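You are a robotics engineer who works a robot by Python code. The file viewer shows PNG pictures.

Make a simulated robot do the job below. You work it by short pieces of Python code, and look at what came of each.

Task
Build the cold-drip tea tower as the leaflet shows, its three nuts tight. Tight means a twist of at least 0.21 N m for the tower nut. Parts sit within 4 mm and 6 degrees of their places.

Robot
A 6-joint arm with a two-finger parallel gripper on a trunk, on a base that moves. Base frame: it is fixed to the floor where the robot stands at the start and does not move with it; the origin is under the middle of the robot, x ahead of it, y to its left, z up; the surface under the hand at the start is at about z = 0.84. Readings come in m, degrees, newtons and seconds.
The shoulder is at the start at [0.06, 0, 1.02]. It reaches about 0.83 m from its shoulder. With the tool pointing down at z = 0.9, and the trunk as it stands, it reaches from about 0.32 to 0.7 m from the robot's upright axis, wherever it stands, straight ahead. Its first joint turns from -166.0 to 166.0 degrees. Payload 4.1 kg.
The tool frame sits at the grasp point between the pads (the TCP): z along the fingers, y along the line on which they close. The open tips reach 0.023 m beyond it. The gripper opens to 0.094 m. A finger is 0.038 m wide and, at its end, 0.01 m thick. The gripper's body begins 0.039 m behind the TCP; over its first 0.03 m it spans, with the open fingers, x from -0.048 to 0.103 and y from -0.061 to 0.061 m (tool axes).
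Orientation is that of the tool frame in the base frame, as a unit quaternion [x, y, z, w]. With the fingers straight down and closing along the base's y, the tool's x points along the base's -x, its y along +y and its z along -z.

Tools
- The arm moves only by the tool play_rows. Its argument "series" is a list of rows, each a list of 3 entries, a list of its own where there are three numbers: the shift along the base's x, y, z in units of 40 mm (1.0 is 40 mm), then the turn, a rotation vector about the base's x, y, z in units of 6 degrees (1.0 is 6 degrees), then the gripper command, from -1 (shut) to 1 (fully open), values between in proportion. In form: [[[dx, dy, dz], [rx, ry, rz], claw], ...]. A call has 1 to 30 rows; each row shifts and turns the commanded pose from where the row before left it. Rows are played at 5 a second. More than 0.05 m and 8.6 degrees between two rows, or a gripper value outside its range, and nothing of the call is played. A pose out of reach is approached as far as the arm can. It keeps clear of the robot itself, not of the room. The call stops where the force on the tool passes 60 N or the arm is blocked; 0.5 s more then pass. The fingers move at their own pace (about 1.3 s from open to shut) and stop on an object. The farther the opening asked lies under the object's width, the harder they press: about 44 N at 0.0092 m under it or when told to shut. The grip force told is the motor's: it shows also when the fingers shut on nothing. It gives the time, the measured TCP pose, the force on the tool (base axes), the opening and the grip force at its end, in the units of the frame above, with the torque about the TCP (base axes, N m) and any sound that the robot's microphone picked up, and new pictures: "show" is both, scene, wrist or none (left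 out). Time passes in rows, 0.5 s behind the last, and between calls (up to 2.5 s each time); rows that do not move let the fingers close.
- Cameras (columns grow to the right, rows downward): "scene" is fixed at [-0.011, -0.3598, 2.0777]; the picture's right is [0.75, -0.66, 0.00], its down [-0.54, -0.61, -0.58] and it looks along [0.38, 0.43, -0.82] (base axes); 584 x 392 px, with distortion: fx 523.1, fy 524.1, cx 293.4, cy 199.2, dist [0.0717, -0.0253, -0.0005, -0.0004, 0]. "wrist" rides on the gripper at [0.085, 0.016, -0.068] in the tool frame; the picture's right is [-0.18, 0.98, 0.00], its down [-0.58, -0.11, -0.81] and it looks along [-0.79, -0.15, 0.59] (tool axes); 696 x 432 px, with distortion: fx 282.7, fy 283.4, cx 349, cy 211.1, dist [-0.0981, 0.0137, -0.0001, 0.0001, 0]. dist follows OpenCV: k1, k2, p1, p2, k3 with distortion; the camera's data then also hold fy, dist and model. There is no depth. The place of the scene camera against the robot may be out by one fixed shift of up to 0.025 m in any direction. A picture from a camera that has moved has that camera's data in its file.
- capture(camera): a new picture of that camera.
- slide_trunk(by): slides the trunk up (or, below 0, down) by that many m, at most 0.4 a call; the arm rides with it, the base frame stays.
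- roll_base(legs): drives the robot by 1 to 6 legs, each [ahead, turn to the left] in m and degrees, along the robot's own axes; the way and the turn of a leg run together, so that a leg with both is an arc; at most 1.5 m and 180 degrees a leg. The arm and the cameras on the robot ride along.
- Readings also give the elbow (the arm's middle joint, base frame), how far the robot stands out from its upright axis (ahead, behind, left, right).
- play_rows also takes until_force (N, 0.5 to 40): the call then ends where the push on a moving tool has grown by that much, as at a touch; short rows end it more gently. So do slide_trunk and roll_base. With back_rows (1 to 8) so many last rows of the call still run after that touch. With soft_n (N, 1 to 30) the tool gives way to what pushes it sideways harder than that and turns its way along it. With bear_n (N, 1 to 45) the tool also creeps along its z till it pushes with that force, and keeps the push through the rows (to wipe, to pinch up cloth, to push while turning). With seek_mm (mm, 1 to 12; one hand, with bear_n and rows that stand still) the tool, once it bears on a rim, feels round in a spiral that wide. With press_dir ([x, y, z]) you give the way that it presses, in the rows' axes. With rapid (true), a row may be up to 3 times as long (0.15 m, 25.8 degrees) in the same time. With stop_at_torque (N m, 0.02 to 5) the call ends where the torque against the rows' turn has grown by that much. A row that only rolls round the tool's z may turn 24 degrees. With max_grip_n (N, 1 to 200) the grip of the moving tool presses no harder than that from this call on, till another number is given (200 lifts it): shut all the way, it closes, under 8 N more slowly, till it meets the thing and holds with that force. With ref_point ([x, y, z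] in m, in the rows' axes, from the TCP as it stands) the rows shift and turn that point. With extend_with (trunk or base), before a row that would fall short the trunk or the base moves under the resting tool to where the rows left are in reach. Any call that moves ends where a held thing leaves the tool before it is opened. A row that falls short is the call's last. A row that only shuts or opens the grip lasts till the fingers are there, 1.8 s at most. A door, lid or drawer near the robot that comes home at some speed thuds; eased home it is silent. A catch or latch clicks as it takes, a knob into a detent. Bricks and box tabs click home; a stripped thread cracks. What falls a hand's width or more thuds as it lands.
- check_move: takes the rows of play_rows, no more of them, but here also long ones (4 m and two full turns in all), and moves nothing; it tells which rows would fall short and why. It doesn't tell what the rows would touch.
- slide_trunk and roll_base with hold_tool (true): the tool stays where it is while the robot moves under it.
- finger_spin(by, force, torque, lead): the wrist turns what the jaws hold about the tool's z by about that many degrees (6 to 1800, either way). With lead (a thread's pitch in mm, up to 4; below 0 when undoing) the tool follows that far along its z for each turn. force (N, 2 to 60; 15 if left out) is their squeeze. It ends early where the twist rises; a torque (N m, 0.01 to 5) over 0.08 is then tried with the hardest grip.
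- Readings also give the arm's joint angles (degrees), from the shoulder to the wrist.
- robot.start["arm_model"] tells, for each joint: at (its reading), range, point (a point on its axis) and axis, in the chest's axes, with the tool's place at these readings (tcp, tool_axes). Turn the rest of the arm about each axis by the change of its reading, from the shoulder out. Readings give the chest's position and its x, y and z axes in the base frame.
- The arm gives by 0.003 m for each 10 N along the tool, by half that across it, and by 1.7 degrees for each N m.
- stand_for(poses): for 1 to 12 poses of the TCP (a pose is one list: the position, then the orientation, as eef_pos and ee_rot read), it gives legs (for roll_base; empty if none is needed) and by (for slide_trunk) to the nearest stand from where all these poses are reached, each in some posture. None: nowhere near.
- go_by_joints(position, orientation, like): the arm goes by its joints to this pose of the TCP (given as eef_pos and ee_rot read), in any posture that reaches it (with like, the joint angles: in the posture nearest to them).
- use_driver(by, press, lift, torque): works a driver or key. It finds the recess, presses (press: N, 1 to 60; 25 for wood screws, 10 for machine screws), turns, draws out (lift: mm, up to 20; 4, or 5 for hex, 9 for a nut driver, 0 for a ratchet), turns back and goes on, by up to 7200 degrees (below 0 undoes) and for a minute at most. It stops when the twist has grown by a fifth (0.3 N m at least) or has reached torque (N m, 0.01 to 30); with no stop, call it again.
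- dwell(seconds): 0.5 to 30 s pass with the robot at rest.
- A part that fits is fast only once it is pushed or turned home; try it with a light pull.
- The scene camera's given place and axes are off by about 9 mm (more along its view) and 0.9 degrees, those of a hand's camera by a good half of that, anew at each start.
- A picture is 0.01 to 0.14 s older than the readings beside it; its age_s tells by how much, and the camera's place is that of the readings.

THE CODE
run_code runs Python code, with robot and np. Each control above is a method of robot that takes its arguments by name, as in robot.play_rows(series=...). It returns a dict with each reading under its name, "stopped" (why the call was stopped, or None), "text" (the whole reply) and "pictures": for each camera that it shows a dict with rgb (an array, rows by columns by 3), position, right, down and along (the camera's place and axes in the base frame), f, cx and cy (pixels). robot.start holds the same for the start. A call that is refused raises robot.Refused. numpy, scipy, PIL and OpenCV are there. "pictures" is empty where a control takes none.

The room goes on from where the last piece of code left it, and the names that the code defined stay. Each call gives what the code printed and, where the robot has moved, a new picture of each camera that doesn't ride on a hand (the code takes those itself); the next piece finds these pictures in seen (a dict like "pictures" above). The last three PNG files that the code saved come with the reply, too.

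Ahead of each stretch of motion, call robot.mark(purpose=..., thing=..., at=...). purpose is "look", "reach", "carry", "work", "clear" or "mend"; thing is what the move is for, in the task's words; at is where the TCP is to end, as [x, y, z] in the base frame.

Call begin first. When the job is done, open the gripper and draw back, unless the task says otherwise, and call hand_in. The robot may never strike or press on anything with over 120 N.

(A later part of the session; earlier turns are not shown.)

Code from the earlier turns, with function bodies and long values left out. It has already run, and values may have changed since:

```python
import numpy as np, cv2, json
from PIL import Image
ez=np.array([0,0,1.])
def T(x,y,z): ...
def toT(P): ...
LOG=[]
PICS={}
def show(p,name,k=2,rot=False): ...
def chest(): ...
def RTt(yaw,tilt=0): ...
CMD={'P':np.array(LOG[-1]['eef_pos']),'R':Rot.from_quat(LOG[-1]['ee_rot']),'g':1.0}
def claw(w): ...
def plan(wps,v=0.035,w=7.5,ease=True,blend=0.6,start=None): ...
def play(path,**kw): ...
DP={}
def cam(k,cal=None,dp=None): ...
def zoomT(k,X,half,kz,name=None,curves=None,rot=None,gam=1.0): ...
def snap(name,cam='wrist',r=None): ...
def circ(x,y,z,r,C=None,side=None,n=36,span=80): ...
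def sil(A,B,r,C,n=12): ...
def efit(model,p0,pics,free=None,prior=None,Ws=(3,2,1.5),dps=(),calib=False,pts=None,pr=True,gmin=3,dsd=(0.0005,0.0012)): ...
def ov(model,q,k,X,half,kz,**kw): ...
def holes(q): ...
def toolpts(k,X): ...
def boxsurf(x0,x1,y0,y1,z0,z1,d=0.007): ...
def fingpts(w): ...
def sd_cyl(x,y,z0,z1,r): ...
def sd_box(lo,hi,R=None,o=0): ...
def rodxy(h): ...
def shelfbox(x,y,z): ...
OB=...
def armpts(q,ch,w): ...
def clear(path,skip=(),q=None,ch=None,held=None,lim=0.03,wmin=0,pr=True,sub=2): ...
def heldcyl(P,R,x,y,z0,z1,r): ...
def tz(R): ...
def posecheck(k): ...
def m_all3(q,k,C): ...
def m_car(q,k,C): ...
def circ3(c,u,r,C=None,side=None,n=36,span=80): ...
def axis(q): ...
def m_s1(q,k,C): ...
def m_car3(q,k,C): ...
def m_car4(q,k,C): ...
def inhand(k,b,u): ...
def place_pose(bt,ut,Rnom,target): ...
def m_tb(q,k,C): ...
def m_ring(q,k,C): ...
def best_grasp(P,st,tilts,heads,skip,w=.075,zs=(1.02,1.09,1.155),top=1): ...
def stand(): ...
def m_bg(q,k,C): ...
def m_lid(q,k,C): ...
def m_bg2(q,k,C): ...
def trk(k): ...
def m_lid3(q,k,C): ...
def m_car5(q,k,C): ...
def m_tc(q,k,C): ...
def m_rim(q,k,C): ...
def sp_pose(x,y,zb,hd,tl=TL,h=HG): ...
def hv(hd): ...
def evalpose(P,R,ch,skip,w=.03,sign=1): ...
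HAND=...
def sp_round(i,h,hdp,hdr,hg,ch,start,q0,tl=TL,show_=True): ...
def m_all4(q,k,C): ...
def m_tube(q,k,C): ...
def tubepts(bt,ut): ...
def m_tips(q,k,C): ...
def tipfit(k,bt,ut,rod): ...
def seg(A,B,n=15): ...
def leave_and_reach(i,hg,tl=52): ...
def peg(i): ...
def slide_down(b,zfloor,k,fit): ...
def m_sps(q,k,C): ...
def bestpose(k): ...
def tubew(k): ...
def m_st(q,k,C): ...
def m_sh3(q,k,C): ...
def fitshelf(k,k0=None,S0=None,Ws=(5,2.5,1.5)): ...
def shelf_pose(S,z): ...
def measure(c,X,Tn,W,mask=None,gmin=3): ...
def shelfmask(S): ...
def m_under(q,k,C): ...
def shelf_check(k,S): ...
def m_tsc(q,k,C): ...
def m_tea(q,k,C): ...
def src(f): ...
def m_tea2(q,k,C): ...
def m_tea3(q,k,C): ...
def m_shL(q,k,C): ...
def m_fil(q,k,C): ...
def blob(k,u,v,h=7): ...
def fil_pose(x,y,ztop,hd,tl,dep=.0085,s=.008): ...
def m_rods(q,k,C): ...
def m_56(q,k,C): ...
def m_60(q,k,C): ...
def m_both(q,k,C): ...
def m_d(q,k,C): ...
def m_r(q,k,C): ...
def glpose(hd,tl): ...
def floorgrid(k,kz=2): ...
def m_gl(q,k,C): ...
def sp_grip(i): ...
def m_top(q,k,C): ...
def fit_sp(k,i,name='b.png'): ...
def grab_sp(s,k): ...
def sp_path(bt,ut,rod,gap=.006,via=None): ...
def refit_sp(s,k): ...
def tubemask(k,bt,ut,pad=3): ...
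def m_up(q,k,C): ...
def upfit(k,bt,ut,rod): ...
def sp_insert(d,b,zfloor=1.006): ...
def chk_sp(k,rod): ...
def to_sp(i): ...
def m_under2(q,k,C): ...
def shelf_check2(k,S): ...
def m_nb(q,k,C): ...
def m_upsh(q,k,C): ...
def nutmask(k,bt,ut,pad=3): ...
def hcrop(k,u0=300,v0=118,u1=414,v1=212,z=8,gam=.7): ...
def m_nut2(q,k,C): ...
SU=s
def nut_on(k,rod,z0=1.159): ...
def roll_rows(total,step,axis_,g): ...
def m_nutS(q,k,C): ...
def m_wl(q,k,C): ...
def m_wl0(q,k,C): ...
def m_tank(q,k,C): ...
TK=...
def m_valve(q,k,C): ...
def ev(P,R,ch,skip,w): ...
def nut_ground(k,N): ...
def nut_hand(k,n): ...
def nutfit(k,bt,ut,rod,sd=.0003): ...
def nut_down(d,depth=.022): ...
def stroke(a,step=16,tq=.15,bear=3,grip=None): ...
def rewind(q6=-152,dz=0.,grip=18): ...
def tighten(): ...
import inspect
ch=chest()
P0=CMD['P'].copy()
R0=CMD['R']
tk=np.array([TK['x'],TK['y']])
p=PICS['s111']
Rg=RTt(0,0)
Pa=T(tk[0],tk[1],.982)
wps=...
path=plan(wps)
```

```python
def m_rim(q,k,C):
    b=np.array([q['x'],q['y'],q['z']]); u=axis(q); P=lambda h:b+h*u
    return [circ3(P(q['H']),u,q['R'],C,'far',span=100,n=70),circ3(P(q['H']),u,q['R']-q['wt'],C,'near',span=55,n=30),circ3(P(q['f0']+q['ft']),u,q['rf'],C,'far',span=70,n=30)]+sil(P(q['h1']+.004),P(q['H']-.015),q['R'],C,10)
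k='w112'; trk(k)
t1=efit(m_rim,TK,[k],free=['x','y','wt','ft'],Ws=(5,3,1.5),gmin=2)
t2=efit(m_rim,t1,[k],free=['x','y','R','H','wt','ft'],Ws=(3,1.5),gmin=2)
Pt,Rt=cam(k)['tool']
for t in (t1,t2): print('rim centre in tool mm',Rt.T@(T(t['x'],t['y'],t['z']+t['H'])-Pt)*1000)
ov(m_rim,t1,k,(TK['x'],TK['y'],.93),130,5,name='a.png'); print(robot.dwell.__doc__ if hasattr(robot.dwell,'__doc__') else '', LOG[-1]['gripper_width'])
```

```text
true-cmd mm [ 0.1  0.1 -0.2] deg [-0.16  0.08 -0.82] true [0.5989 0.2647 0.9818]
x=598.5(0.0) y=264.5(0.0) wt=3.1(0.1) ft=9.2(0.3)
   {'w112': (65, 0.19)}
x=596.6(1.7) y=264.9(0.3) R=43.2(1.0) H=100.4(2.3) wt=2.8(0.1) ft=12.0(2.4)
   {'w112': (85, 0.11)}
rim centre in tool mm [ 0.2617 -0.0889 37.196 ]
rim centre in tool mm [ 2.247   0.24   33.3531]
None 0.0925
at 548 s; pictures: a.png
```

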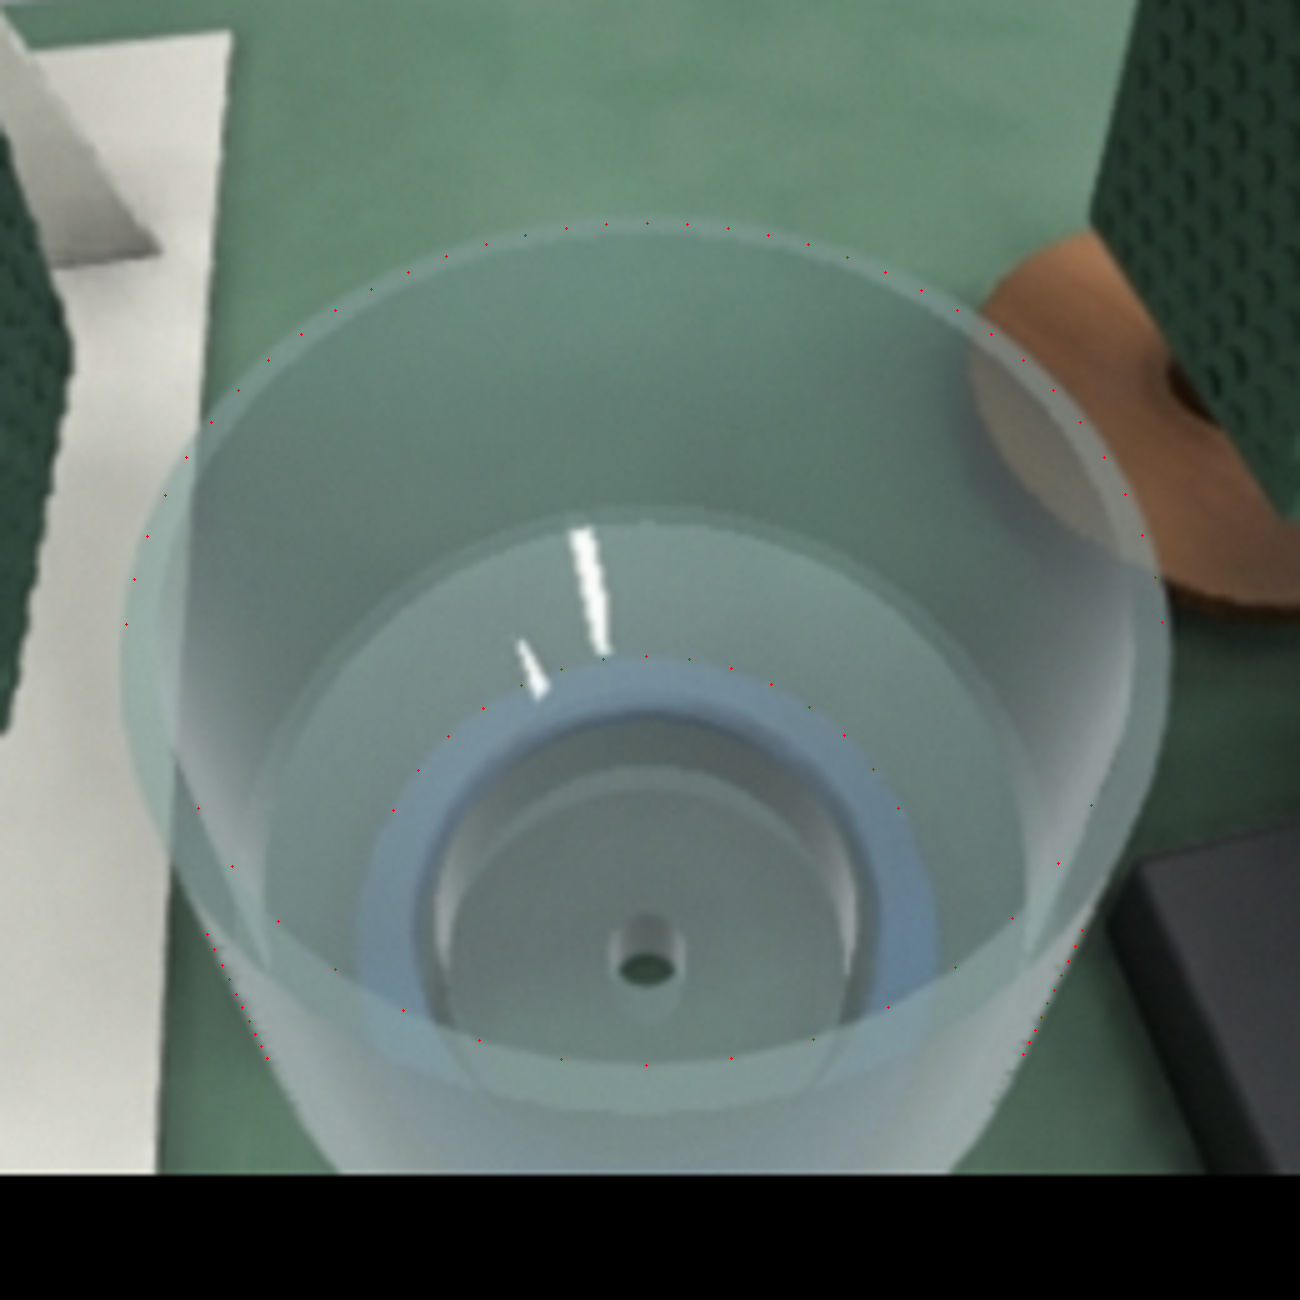

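```python
def m_rim(q,k,C):
    b=np.array([q['x'],q['y'],q['z']]); u=axis(q); P=lambda h:b+h*u
    return [circ3(P(q['H']),u,q['R'],C,'far',span=100,n=70),circ3(P(q['H']),u,q['R'],C,'near',span=35,n=20),circ3(P(q['H']),u,q['R']-q['wt'],C,'near',span=55,n=30),circ3(P(q['f0']+q['ft']),u,q['rf'],C,'far',span=90,n=30)]+sil(P(q['h1']+.004),P(q['H']-.015),q['R'],C,10)
def m_both(q,k,C): return m_rim(q,k,C) if k=='w112' else m_tank(q,k,C)
pk=[p for p in ('w81','w82','w77','w78','w74','w38','w16','w13') if p in PICS]
t3=dict(t1,H=.098,R=.0445,wt=.003,ft=.006)
t3=efit(m_rim,t3,[k],free=['x','y','H','wt','ft','rf'],Ws=(3,2,1.5),gmin=1.5,prior=dict(x=(TK['x'],.0005),ft=(.006,.002)))
t4=efit(m_both,t3,pk+[k],free=['x','y','H','R','wt','ft','rf','f0','rb'],Ws=(2,1.5),gmin=1.5)
for t in (t3,t4): print('rim centre in tool mm',Rt.T@(T(t['x'],t['y'],t['z']+t['H'])-Pt)*1000)
ov(m_rim,t4,k,(TK['x'],TK['y'],.93),130,5,name='a.png')
r=robot.capture(camera='wrist'); print([kk for kk in r], r.get('gripper_width'))
```

```text
x=598.7(0.0) y=264.5(0.0) H=97.4(0.1) wt=2.9(0.0) ft=6.9(0.8) rf=34.6(0.4)
   {'w112': (94, 0.09)}
x=599.2(0.0) y=264.4(0.0) H=96.5(0.0) R=44.8(0.0) wt=3.1(0.0) ft=5.8(0.2) rf=34.5(0.1) f0=19.5(0.0) rb=27.0(0.1)
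   {'w81': (77, 0.27), 'w82': (78, 0.15), 'w77': (76, 0.19), 'w78': (69, 0.5), 'w74': (49, 0.36), 'w38': (109, 0.27), 'w16': (107, 0.35), 'w13': (113, 0.38), 'w112': (95, 0.23)}
rim centre in tool mm [ 0.0588 -0.1551 36.328 ]
rim centre in tool mm [-0.3875 -0.1928 37.2512]
['stopped', 'text', 'taken', 'pictures'] None
at 548 s; pictures: a.png
```

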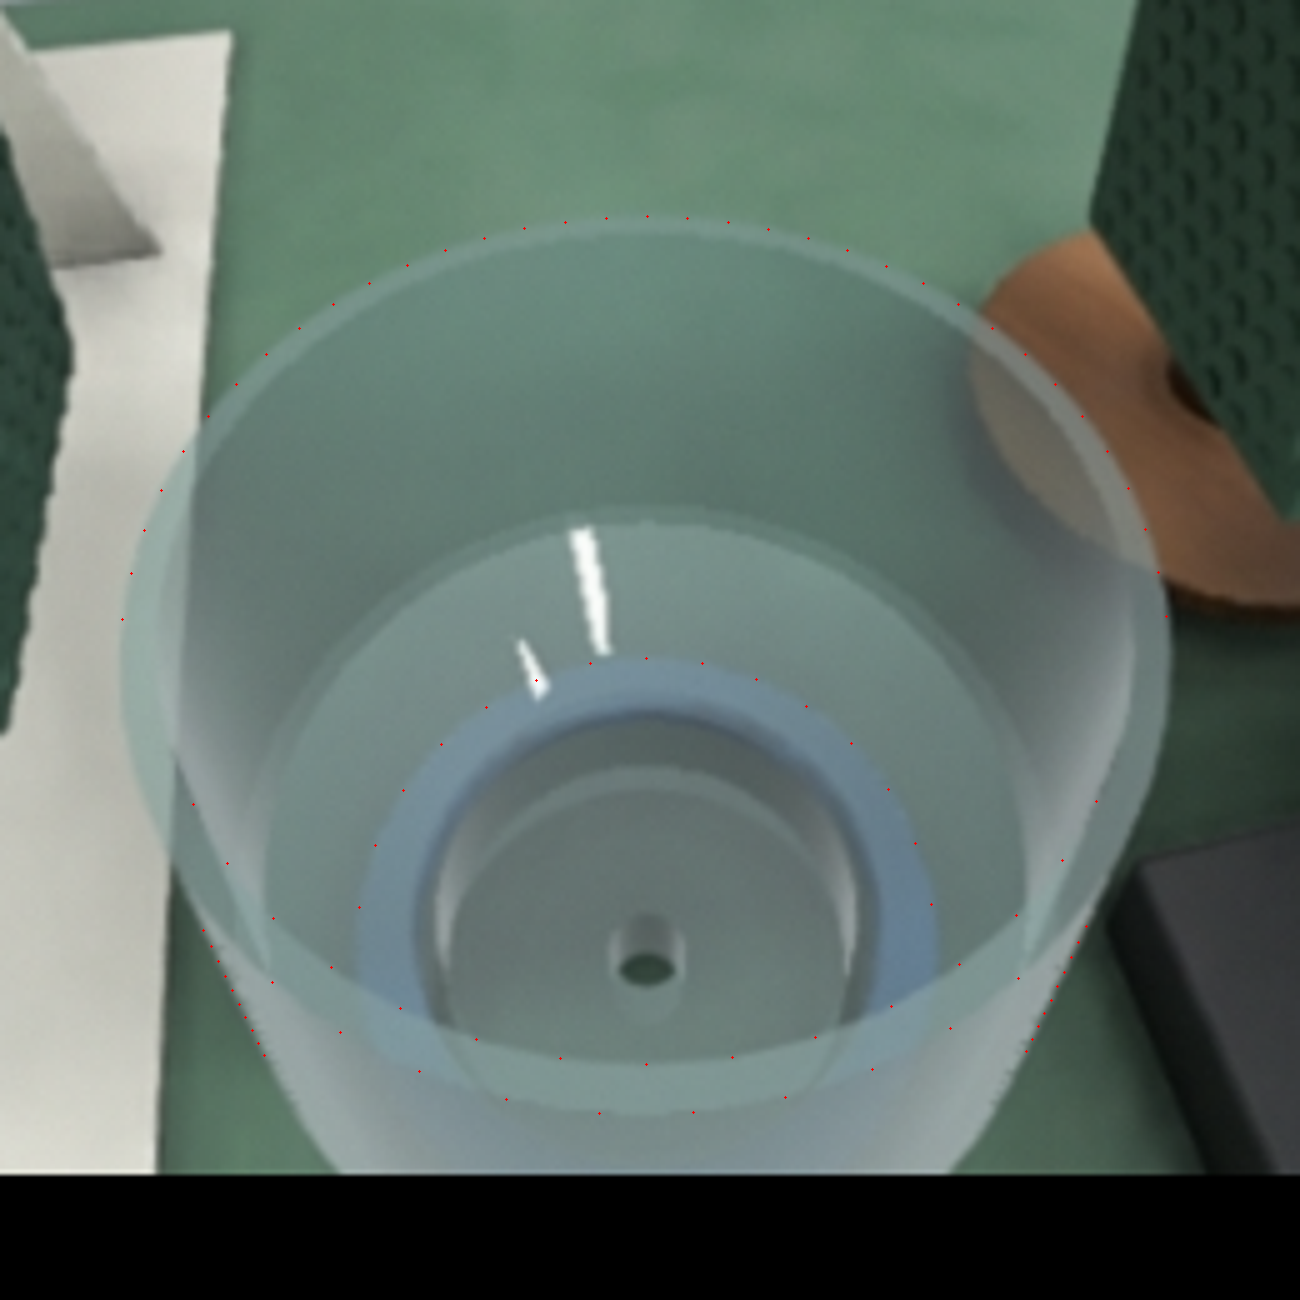

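```python
print(sorted(set(round(l['gripper_width'],4) for l in LOG))[-5:])
TK2=dict(t4)
c=cam('w112')
def m_fl(q,k,C):
    b=np.array([q['x'],q['y'],q['z']]); u=axis(q); P=lambda h:b+h*u
    return [circ3(P(q['hf']),u,q['rh'],C,'far',span=100,n=24),circ3(P(q['hb']),u,q['rh2'],C,'far',span=80,n=20),circ3(P(q['hf']),u,q['ri'],C,'far',span=85,n=40)]
f0=dict(t3,hf=.012,rh=.0048,hb=.0,rh2=.004,ri=.025)
ov(m_fl,f0,'w112',(TK['x'],TK['y'],.86),50,12,name='a.png')
im=Image.fromarray(PICS['w112']['rgb']).rotate(180); 
a=np.array(im.crop((290,330,395,425))).astype(float); a=(a-np.percentile(a,1))/(np.percentile(a,99)-np.percentile(a,1)); Image.fromarray((a.clip(0,1)*255).astype('uint8')).resize((1050,950),Image.BICUBIC).save('b.png')
```

```text
[0.0777, 0.0849, 0.0881, 0.0925, 0.094]
at 548 s; pictures: a.png, b.png
```

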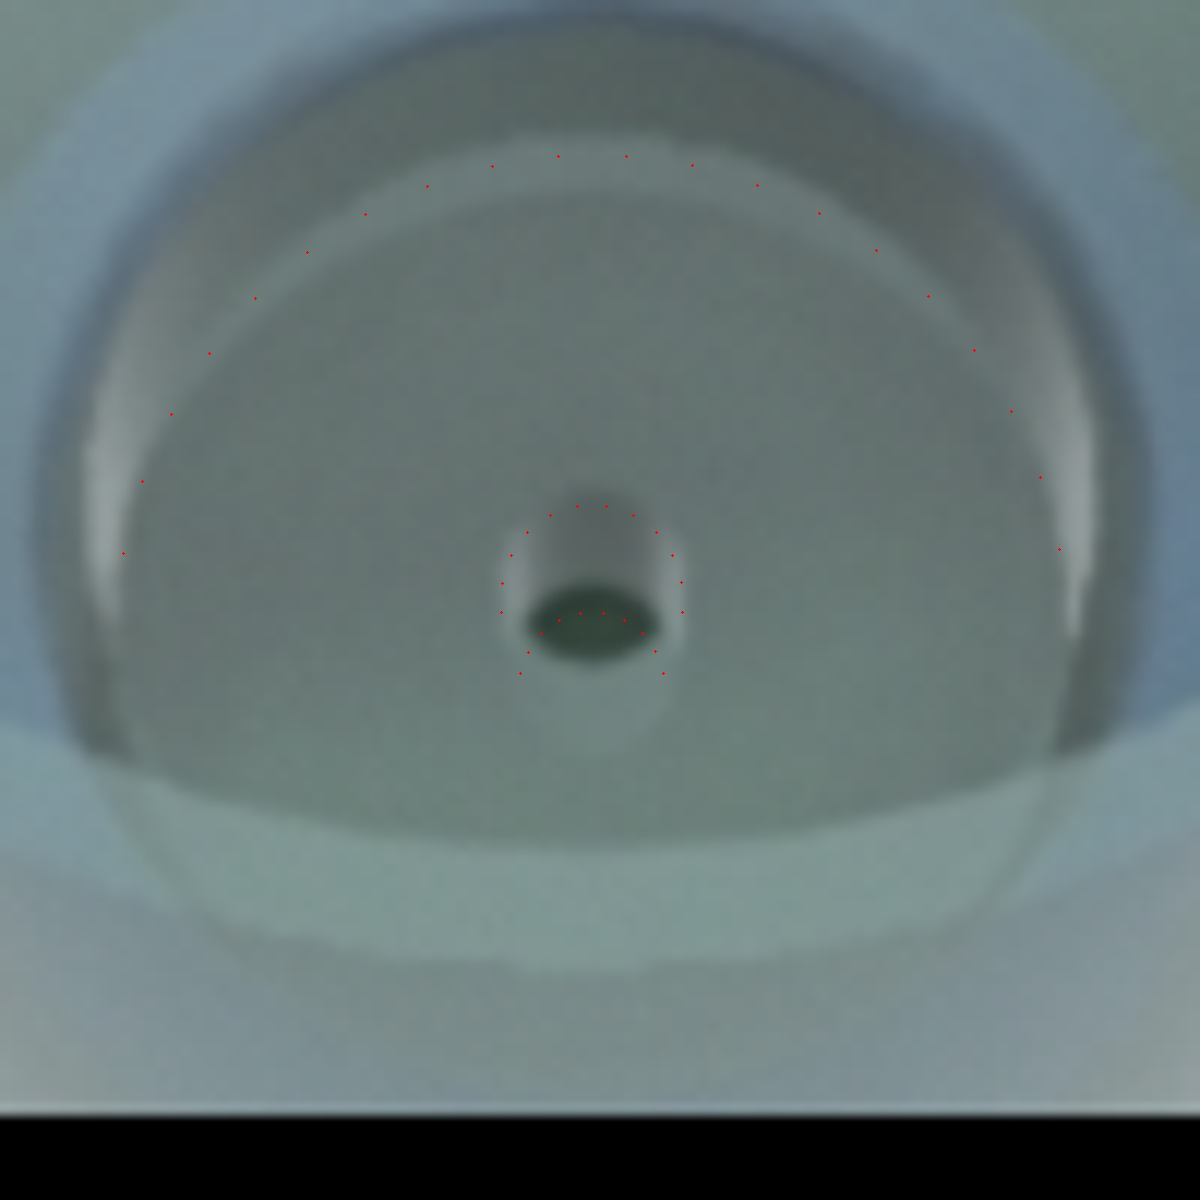

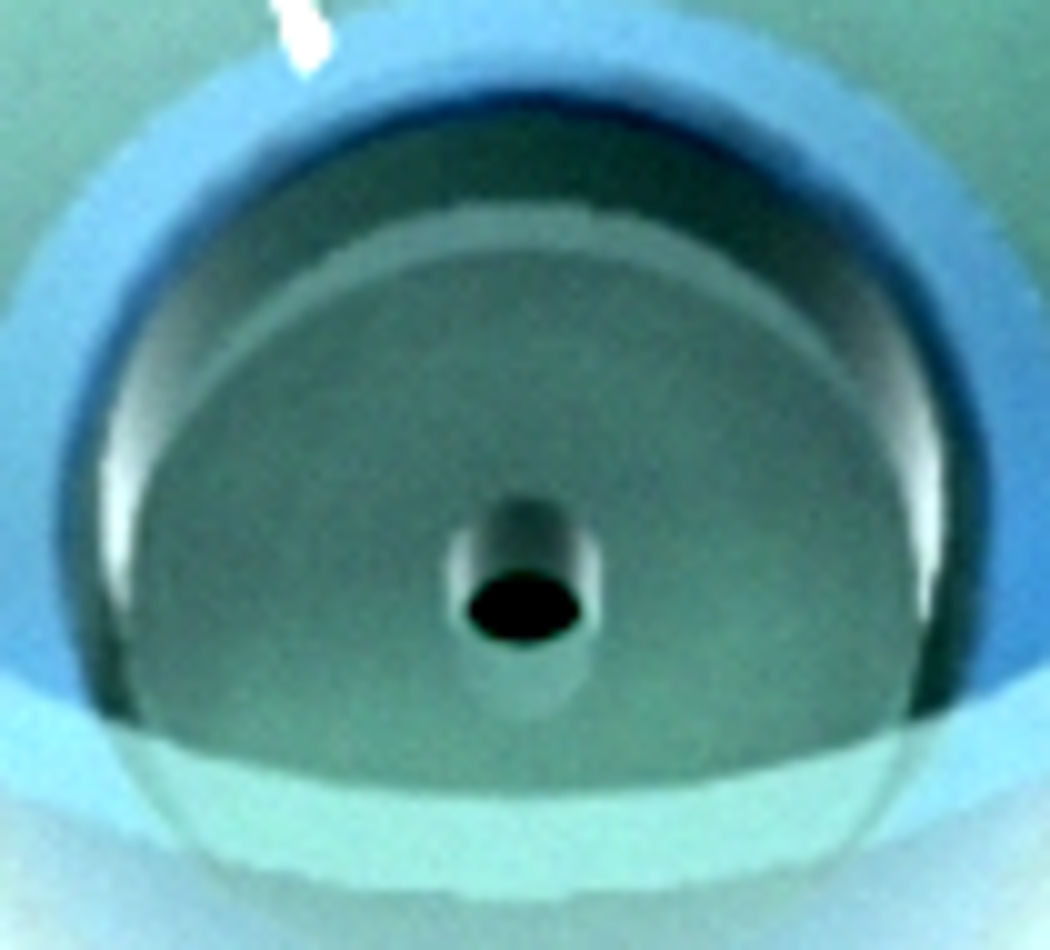

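```python
P0=CMD['P'].copy(); Pg=T(tk[0],tk[1]-.0002,.935)
robot.mark(purpose='reach',thing='tank',at=[float(v) for v in Pg])
zs=[.978,.974,.970,.967,.964,.961,.957,.952,.947,.942,.938,.935]
r=play([(T(tk[0],tk[1]-.0002,z),Rg,1.) for z in zs],until_force=2.5)
k='w113'; snap(k); show(PICS[k],'a.png',2,True); trk(k)
t5=efit(m_rim,dict(TK2,H=.097),[k],free=['x','y','z'],Ws=(5,3,1.5),gmin=1.5)
Pt,Rt=cam(k)['tool'];print('rim centre in tool mm',Rt.T@(T(t5['x'],t5['y'],t5['z']+t5['H'])-Pt)*1000)
```

```text
t 550.3 stop: None | P [0.5975 0.2652 0.9337] z [-0.0005 -0.004  -1.    ] x [-0.9999  0.0157  0.0004] | F [0.1 0.5 0.5] M [-0.02 -0.01  0.03] | w 0.0925 g 0.0 | q [13.4, 44.2, 0.0, 96.0, -0.2, 39.7, -11.9]
    {"joints allow a turn about the tool's z of": [180.0, -160.0]}
    err mm [-1.2  0.8 -1.3] deg [-0.23  0.03 -0.9 ]
true-cmd mm [-0.3  0.5 -1.2] deg [-0.22  0.01 -0.88] true [0.5984 0.265  0.9338]
x=599.3(0.0) y=264.8(0.0) z=846.6(0.1)
   {'w113': (60, 0.3)}
rim centre in tool mm [-0.8908 -0.2754 -9.8029]
at 550 s; pictures: scene, a.png
```

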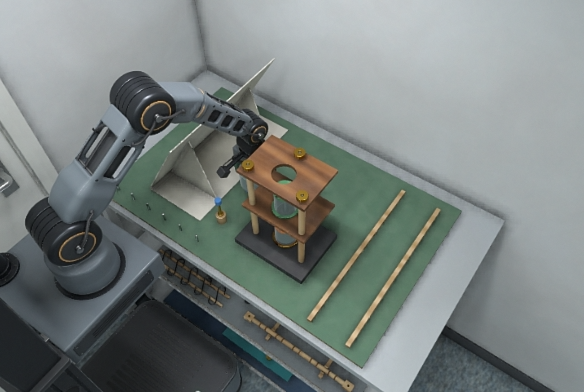

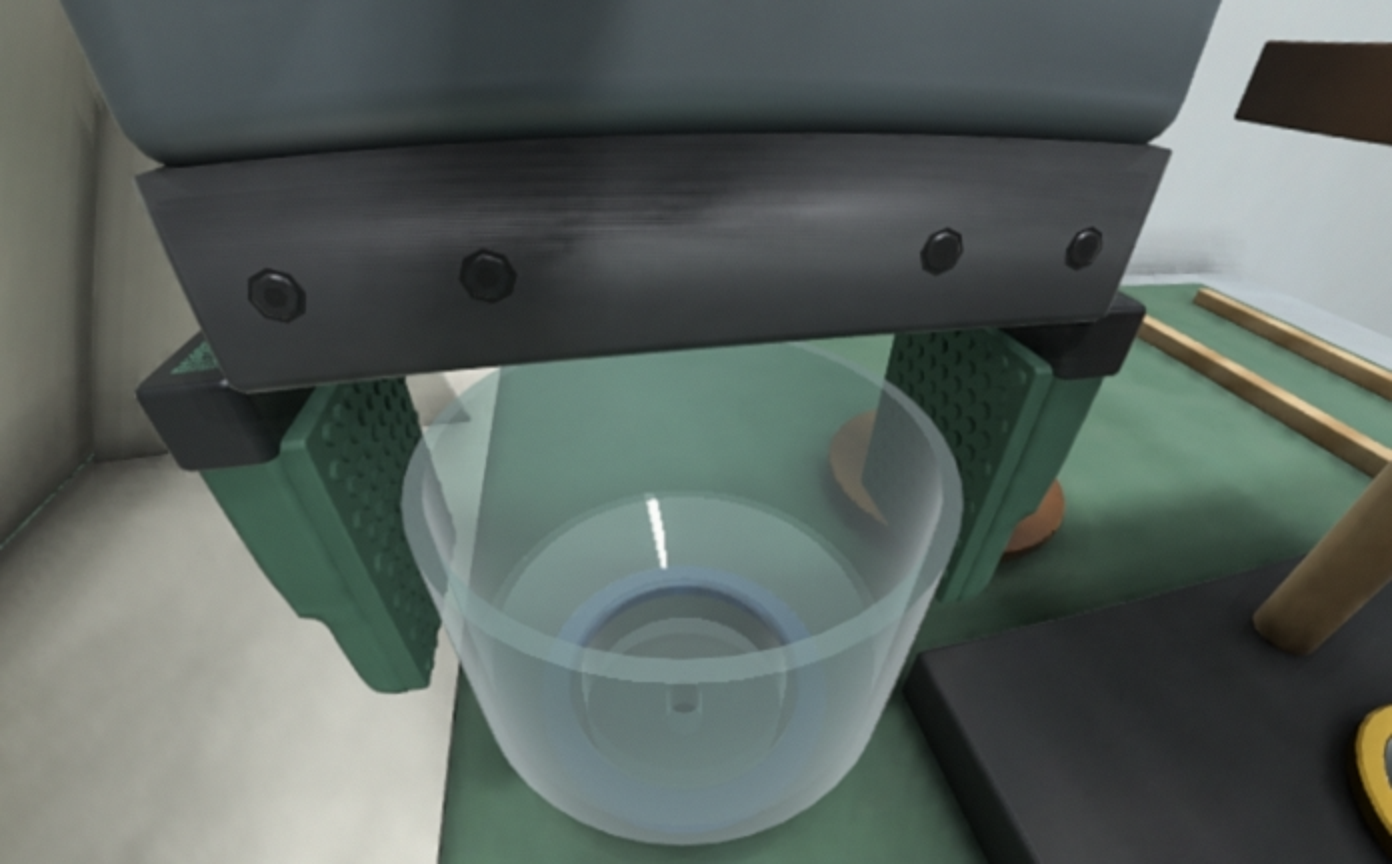

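```python
r=play([(CMD['P'],Rg,-1.)]*2,max_grip_n=32)
k='w114'; snap(k); trk(k)
t6=efit(m_rim,dict(TK2),[k],free=['x','y','z'],Ws=(5,3,1.5),gmin=1.5)
Pt,Rt=cam(k)['tool'];print('rim centre in tool mm',Rt.T@(T(t6['x'],t6['y'],t6['z']+t6['H'])-Pt)*1000)
ov(m_rim,t6,k,(TK['x'],TK['y'],.92),150,4,name='a.png')
```

```text
t 551.5 stop: None | P [0.5982 0.2646 0.936 ] z [ 0.0017 -0.0022 -1.    ] x [-1.      0.0057 -0.0018] | F [-0.8 -1.1  0.5] M [ 0.05 -0.01  0.  ] | w 0.0896 g 26.4 | q [13.4, 44.2, 0.0, 95.9, -0.1, 39.8, -12.6]
    {'mean force': [-0.01, -0.36, 0.09], "joints allow a turn about the tool's z of": [180.0, -160.0]}
    err mm [-0.5  0.1  1. ] deg [-0.13 -0.1  -0.33]
true-cmd mm [-0.   0.3  0.4] deg [-0.12 -0.07 -0.3 ] true [0.5987 0.2647 0.9354]
x=599.7(0.0) y=264.8(0.0) z=848.0(0.1)
   {'w114': (57, 0.16)}
rim centre in tool mm [-1.018   0.0766 -9.0879]
at 552 s; pictures: scene, a.png
```

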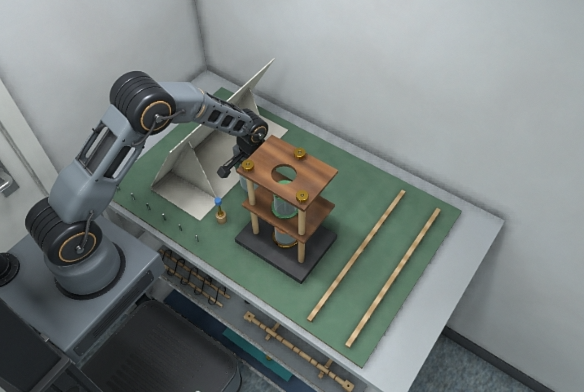

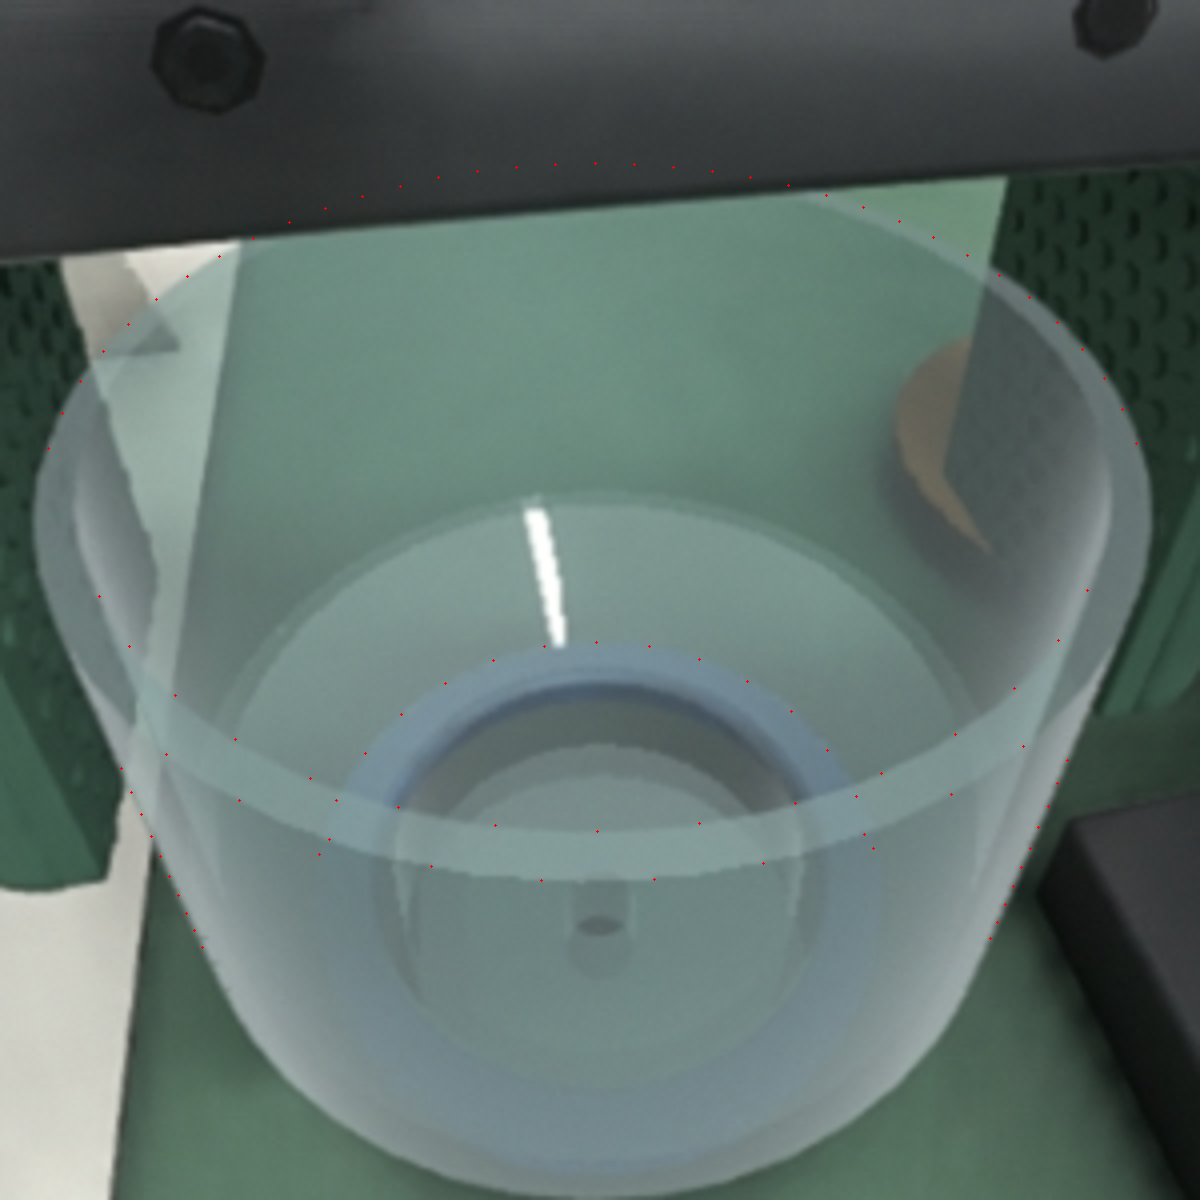

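```python
bt,ut=inhand('w114',np.array([t6['x'],t6['y'],t6['z']]),ez); print(bt*1000,ut)
Pt_,Rp=place_pose(bt,ut,RTt(0,0),(.5074,.0942,1.156)); print(toT(Pt_))
robot.mark(purpose='carry',thing='tank',at=[float(v) for v in Pt_-[0,0,.0345]])
P0=CMD['P'].copy()
r=play([(P0+[0,0,z],Rg,-1.) for z in (.003,.009,.018,.028,.035)])
k='w115'; snap(k); trk(k)
Pt,Rt=cam(k)['tool']; b=toT(Pt+Rt@bt)
t7=efit(m_rim,dict(TK2,x=b[0],y=b[1],z=b[2]),[k],free=['x','y','z','ax','ay'],Ws=(4,2,1.5),gmin=1.5)
bt2,ut2=inhand(k,np.array([t7['x'],t7['y'],t7['z']]),axis(t7)); print(bt2*1000,ut2)
a=PICS['w114']['rgb'].astype(float);b_=PICS[k]['rgb'].astype(float); Image.fromarray(((a+b_)/2).astype('uint8')).rotate(180).resize((1392,864),Image.BICUBIC).save('a.png')
```

```text
[-0.9065  0.2826 87.3971] [-0.0012 -0.0021 -1.    ]
[0.5064 0.0941 1.2434]
t 553.0 stop: None | P [0.5984 0.2665 0.9699] z [ 0.0015 -0.0042 -1.    ] x [-1.      0.0057 -0.0015] | F [-0.9  0.3 -3. ] M [-0.03  0.01 -0.02] | w 0.0896 g 26.8 | q [13.4, 39.8, 0.0, 96.3, -0.2, 43.8, -12.5]
    {"joints allow a turn about the tool's z of": [180.0, -160.0]}
    err mm [-0.4  2.  -0.1] deg [-0.24 -0.09 -0.33]
true-cmd mm [-0.2  0.8 -0.4] deg [-0.17 -0.   -0.31] true [0.5985 0.2653 0.9696]
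x=599.3(0.1) y=265.4(0.1) z=882.4(0.1) ax=0.2(0.1) ay=0.1(0.1)
   {'w115': (56, 0.12)}
[-0.764   0.4065 87.244 ] [-0.0017 -0.0022 -1.    ]
at 553 s; pictures: scene, a.png
```

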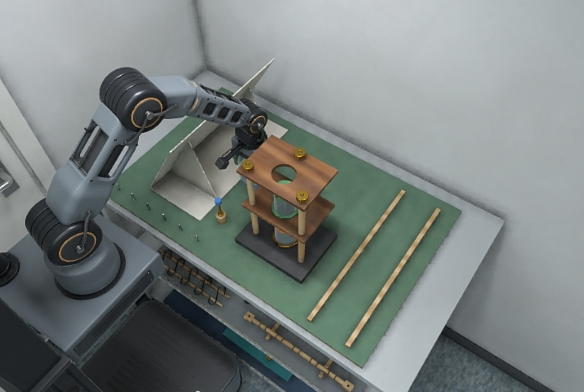

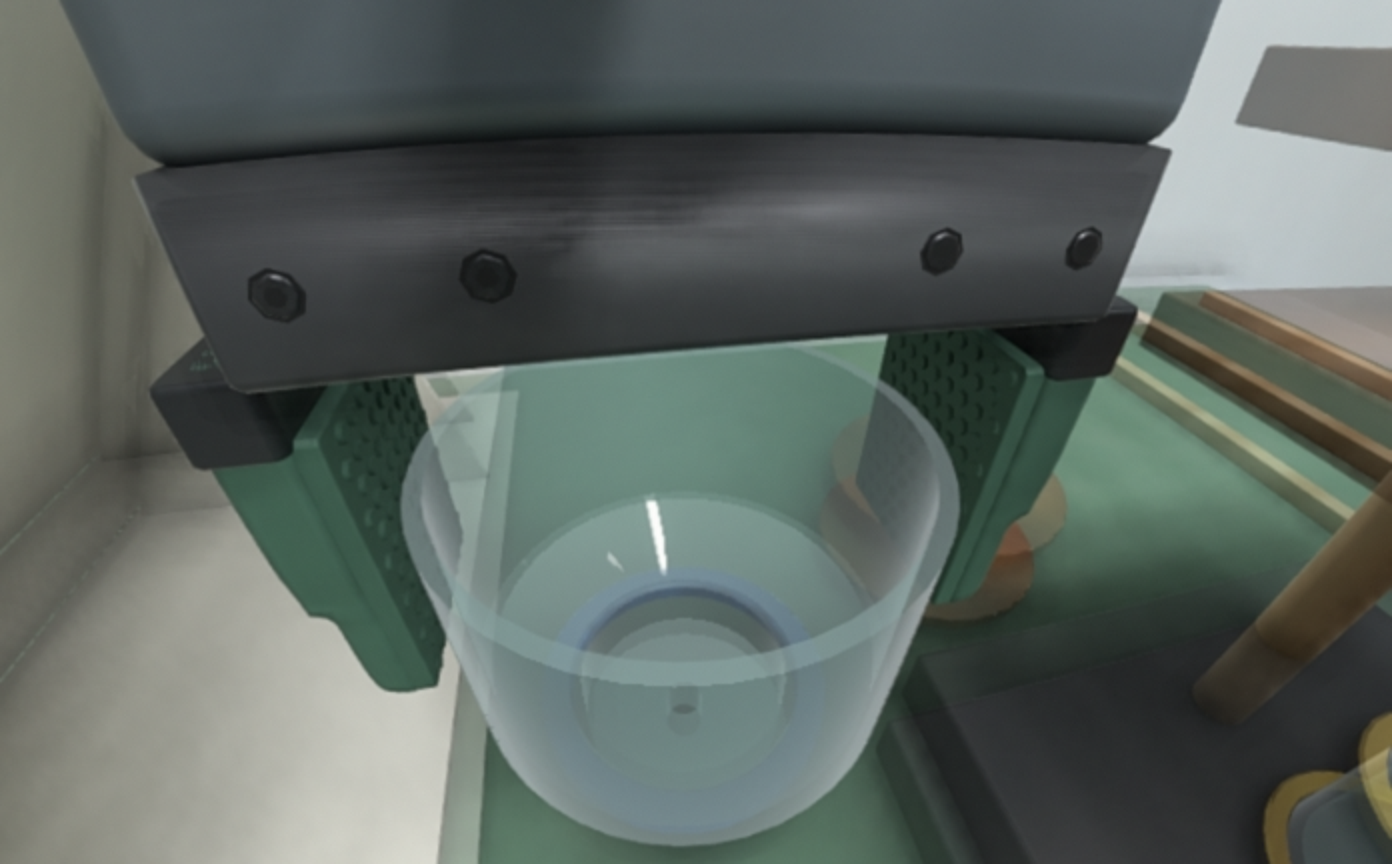

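```python
bt,ut=(bt+bt2)/2,(ut+ut2)/2
Pt_,Rp=place_pose(bt,ut,RTt(0,0),(.5074,.0942,1.153)); pT=toT(Pt_)
b=toT(CMD['P']+CMD['R'].apply(bt))
held=np.vstack([heldcyl(CMD['P'],CMD['R'],b[0],b[1],b[2],b[2]+.02,.0275),heldcyl(CMD['P'],CMD['R'],b[0],b[1],b[2]+.019,b[2]+.03,.035),heldcyl(CMD['P'],CMD['R'],b[0],b[1],b[2]+.04,b[2]+.097,.045)])
wps=[(T(.59,.272,1.05),Rg,-1.),(T(.575,.268,1.245),Rg,-1.),(T(.555,.215,1.278),Rg,-1.),(T(pT[0]+.003,pT[1]+.012,1.278),Rp,-1.),(Pt_+[0,0,.012],Rp,-1.),(Pt_,Rp,-1.)]
path=plan(wps,v=.028); qs,best=clear(path,skip=('tank',),held=held,lim=.03)
if min(v[0] for n,v in best.items())>.005:
    r=play(path)
    snap('w116'); show(PICS['w116'],'a.png',2,True)
```

```text
n 19 maxerr 0.0 qmin [ 13.  16.  75.  -0.  45. -36.] qmax [ 37.  38.  97.   0.  87. -12.] maxstep [3. 4. 3. 0. 4. 3.] end [ 37.  19.  80.  -0.  81. -36.]
   clear: shU 12@18 held, gus 18@1 held, nutB 20@18 held, rodB 29@18 held
t 557.3 stop: None | P [0.5061 0.0952 1.2389] z [ 0.0015 -0.0042 -1.    ] x [-1.      0.0057 -0.0015] | F [ 0.6 -0.6 -1.9] M [-0.   -0.02 -0.01] | w 0.0896 g 26.8 | q [36.6, 18.8, 0.0, 80.1, -0.1, 81.0, -35.7]
    {"joints allow a turn about the tool's z of": [200.0, -130.0]}
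    err mm [-0.4  1.2 -1.4] deg [-0.12 -0.01 -0.33]
at 557 s; pictures: scene, a.png
```

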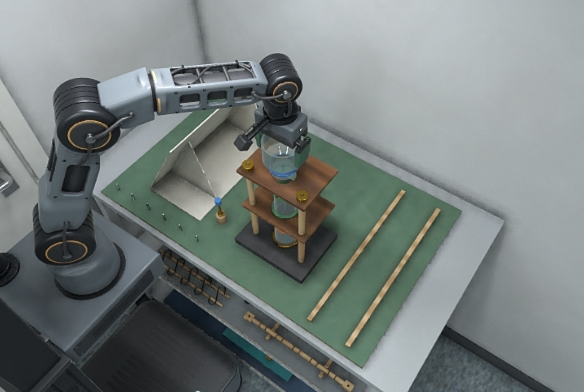

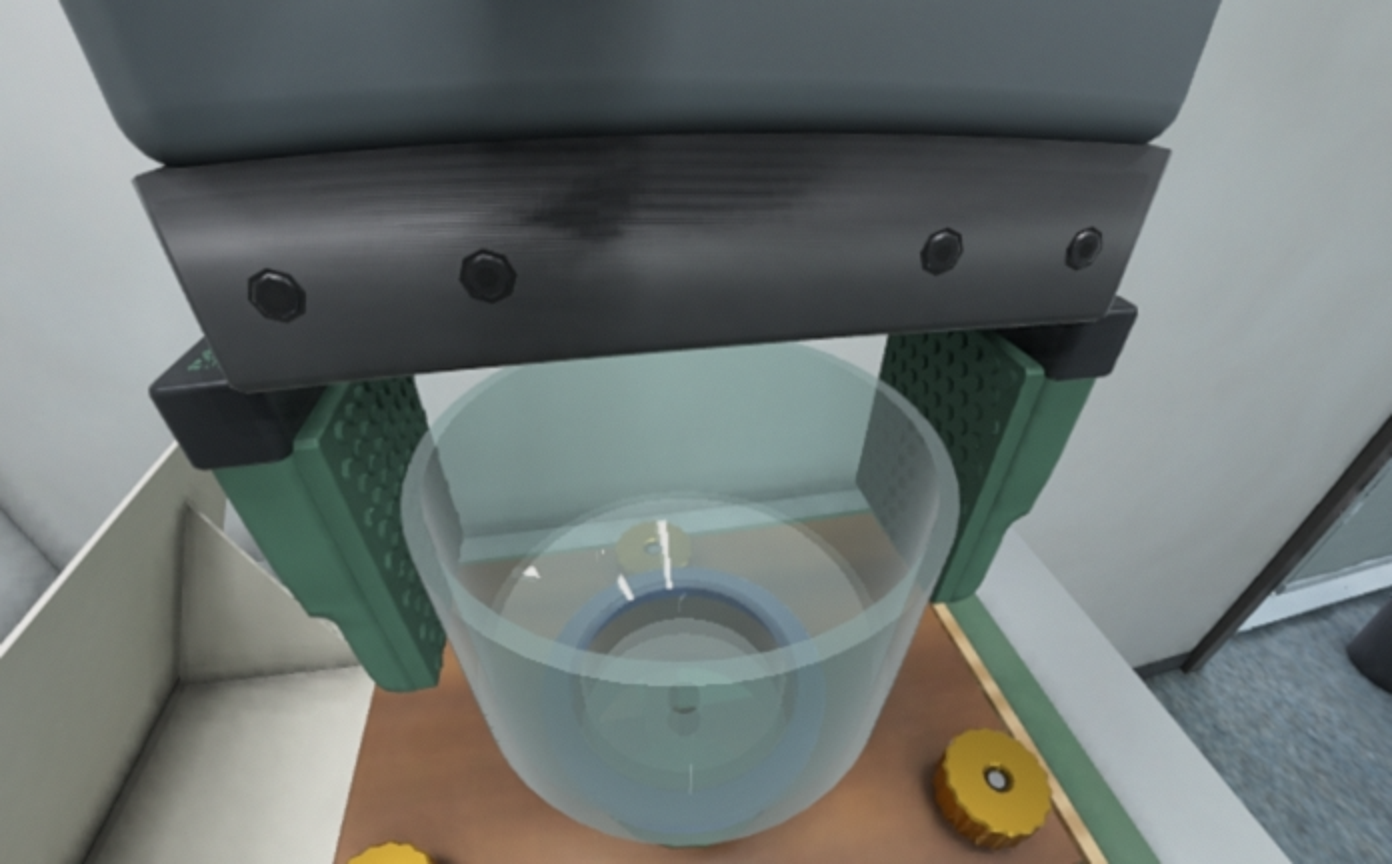

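```python
k='w116'
def m_upsh2(q,k,C):
    cs=m_upsh(q,k,C)[1:]
    x,y=rodxy('A'); cs+=[circ(x,y,1.157,.004,n=16)]
    return cs
DP.pop(k,None); s=efit(m_upsh2,SU,[k],dps=[k],prior=dict(sx=(SU['sx'],.0003),sy=(SU['sy'],.0003),sa=(SU['sa'],.0003)),Ws=(4,3,1.5),dsd=(.001,.002)); trk(k)
Pt,Rt=cam(k)['tool']; b=toT(Pt+Rt@bt); print('by inhand',b, toT(Rt@ut))
t8=efit(m_rim,dict(TK2,x=b[0],y=b[1],z=b[2]),[k],free=['x','y','z','ax','ay'],Ws=(3,2,1.5),gmin=1.5)
print(inhand(k,np.array([t8['x'],t8['y'],t8['z']]),axis(t8)))
ov(lambda q,k,C:m_upsh(SU,k,C)+m_rim(t8,k,C)+[circ(*rodxy('A'),1.157,.004,n=16)],s,k,(.5074,.0942,1.16),190,4,name='a.png')
```

```text
sx=508.0(0.2) sy=93.8(0.1) sa=-0.9(0.2)
   {'w116': (56, 0.2)}
   dp w116 [-0.92 -0.34 -1.27] [ 0.05  0.06 -0.04]
true-cmd mm [-0.8  1.2 -2.4] deg [-0.02  0.11 -0.31] true [0.5057 0.0953 1.238 ]
by inhand [0.5065 0.0954 1.1506] [0.0019 0.0003 1.    ]
x=506.9(0.1) y=95.1(0.1) z=1150.7(0.1) ax=-0.2(0.1) ay=0.3(0.1)
   {'w116': (58, 0.15)}
(array([-0.0013,  0.    ,  0.0873]), array([ 0.0022,  0.0009, -1.    ]))
at 557 s; pictures: a.png
```

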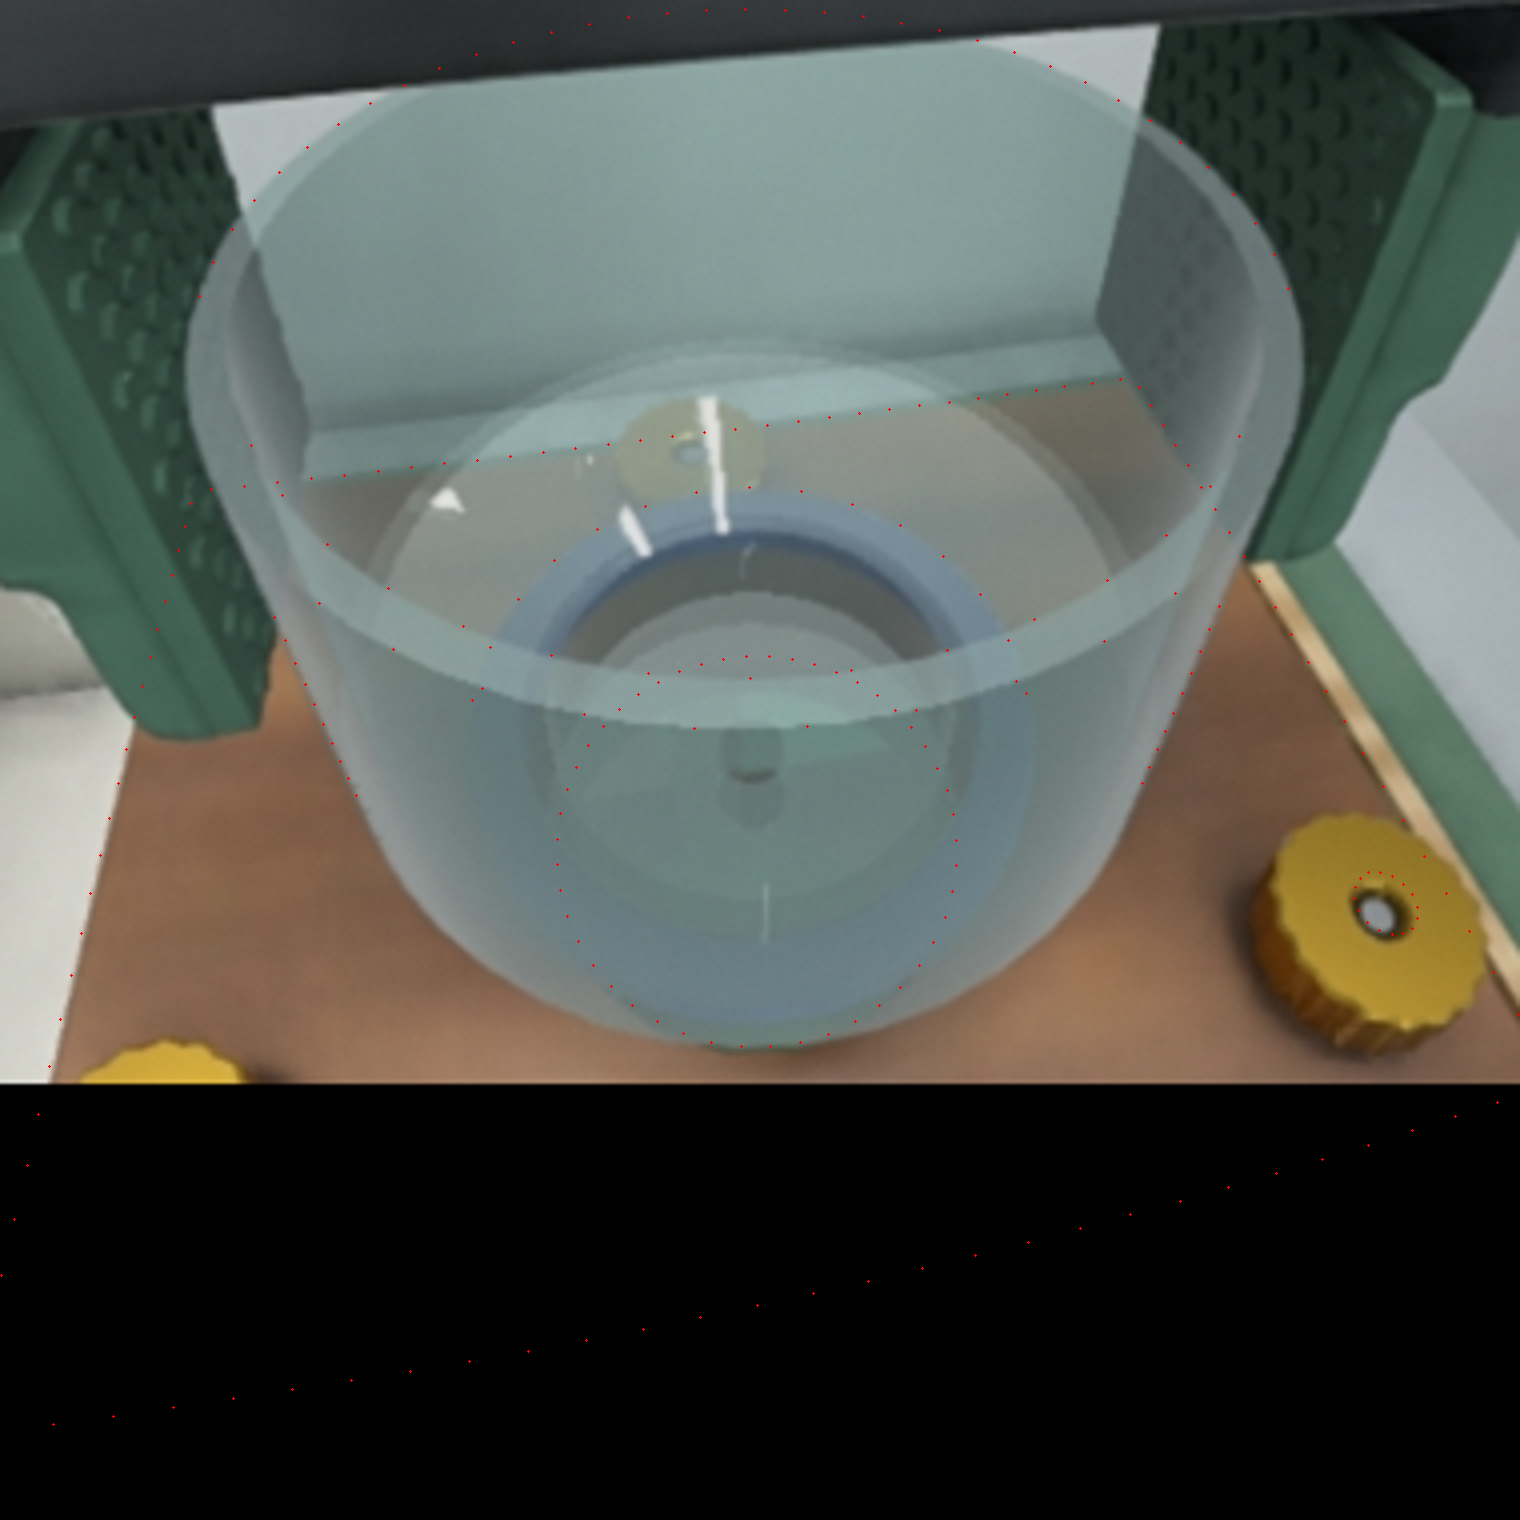

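```python
DP.pop(k,None)
s=efit(lambda q,k,C:m_upsh(q,k,C)[1:]+[circ(q['sx'],q['sy'],1.1408,.0288,C,'near',n=30,span=25)],SU,[k],dps=[k],prior=dict(sx=(SU['sx'],.0003),sy=(SU['sy'],.0003),sa=(SU['sa'],.0003)),Ws=(4,3,1.5),dsd=(.001,.002)); trk(k)
Pt,Rt=cam(k)['tool']; b=toT(Pt+Rt@(bt+[-.0002,0,0])); d=np.array([s['sx'],s['sy']])-b[:2]; print('offset mm',d*1000, b[2])
d=np.clip(d,-.0013,.0013)
P0=CMD['P'].copy(); dd=T(d[0],d[1],0)
rows=[(P0+dd*.8+[0,0,-.001],Rp,-1.)]+[(P0+dd+[0,0,-z],Rp,-1.) for z in (.004,.007,.0095,.012,.015,.019,.023,.026,.028,.030,.0315,.033,.0345)]
r=play(rows,until_force=4); print('moved',toT(np.array(r['eef_pos'])-P0))
k='w117'; snap(k); show(PICS[k],'a.png',2,True)
```

```text
sx=507.3(0.3) sy=94.2(0.3) sa=-1.6(0.2)
   {'w116': (54, 0.38)}
   dp w116 [-0.43  0.17 -1.47] [-0.01  0.07 -0.03]
true-cmd mm [-0.3  1.8 -2.6] deg [-0.08  0.12 -0.3 ] true [0.5062 0.0958 1.2378]
offset mm [ 0.1669 -1.6713] 1.1504396851330143
t 560.8 stop: stopped in row 14: the force on the tool changed by as much as was asked; the commanded pose now lies on the row's line, as far along as the tool got | P [0.5071 0.0939 1.2074] z [ 0.0015 -0.0042 -1.    ] x [-1.      0.0057 -0.0015] | F [-0.3 -0.9 -1.5] M [-0.01  0.   -0.02] | w 0.0896 g 26.4 | q [36.7, 19.6, 0.0, 84.1, -0.1, 76.2, -35.8]
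    {"joints allow a turn about the tool's z of": [200.0, -130.0], 'stopped in row 14': "the force on the tool changed by as much as was asked; the commanded pose now lies on the row's line, as far along as the tool got"}
    err mm [0. 0. 0.] deg [0. 0. 0.]
moved [ 0.0007 -0.0002 -0.0329]
at 561 s; pictures: scene, a.png
```

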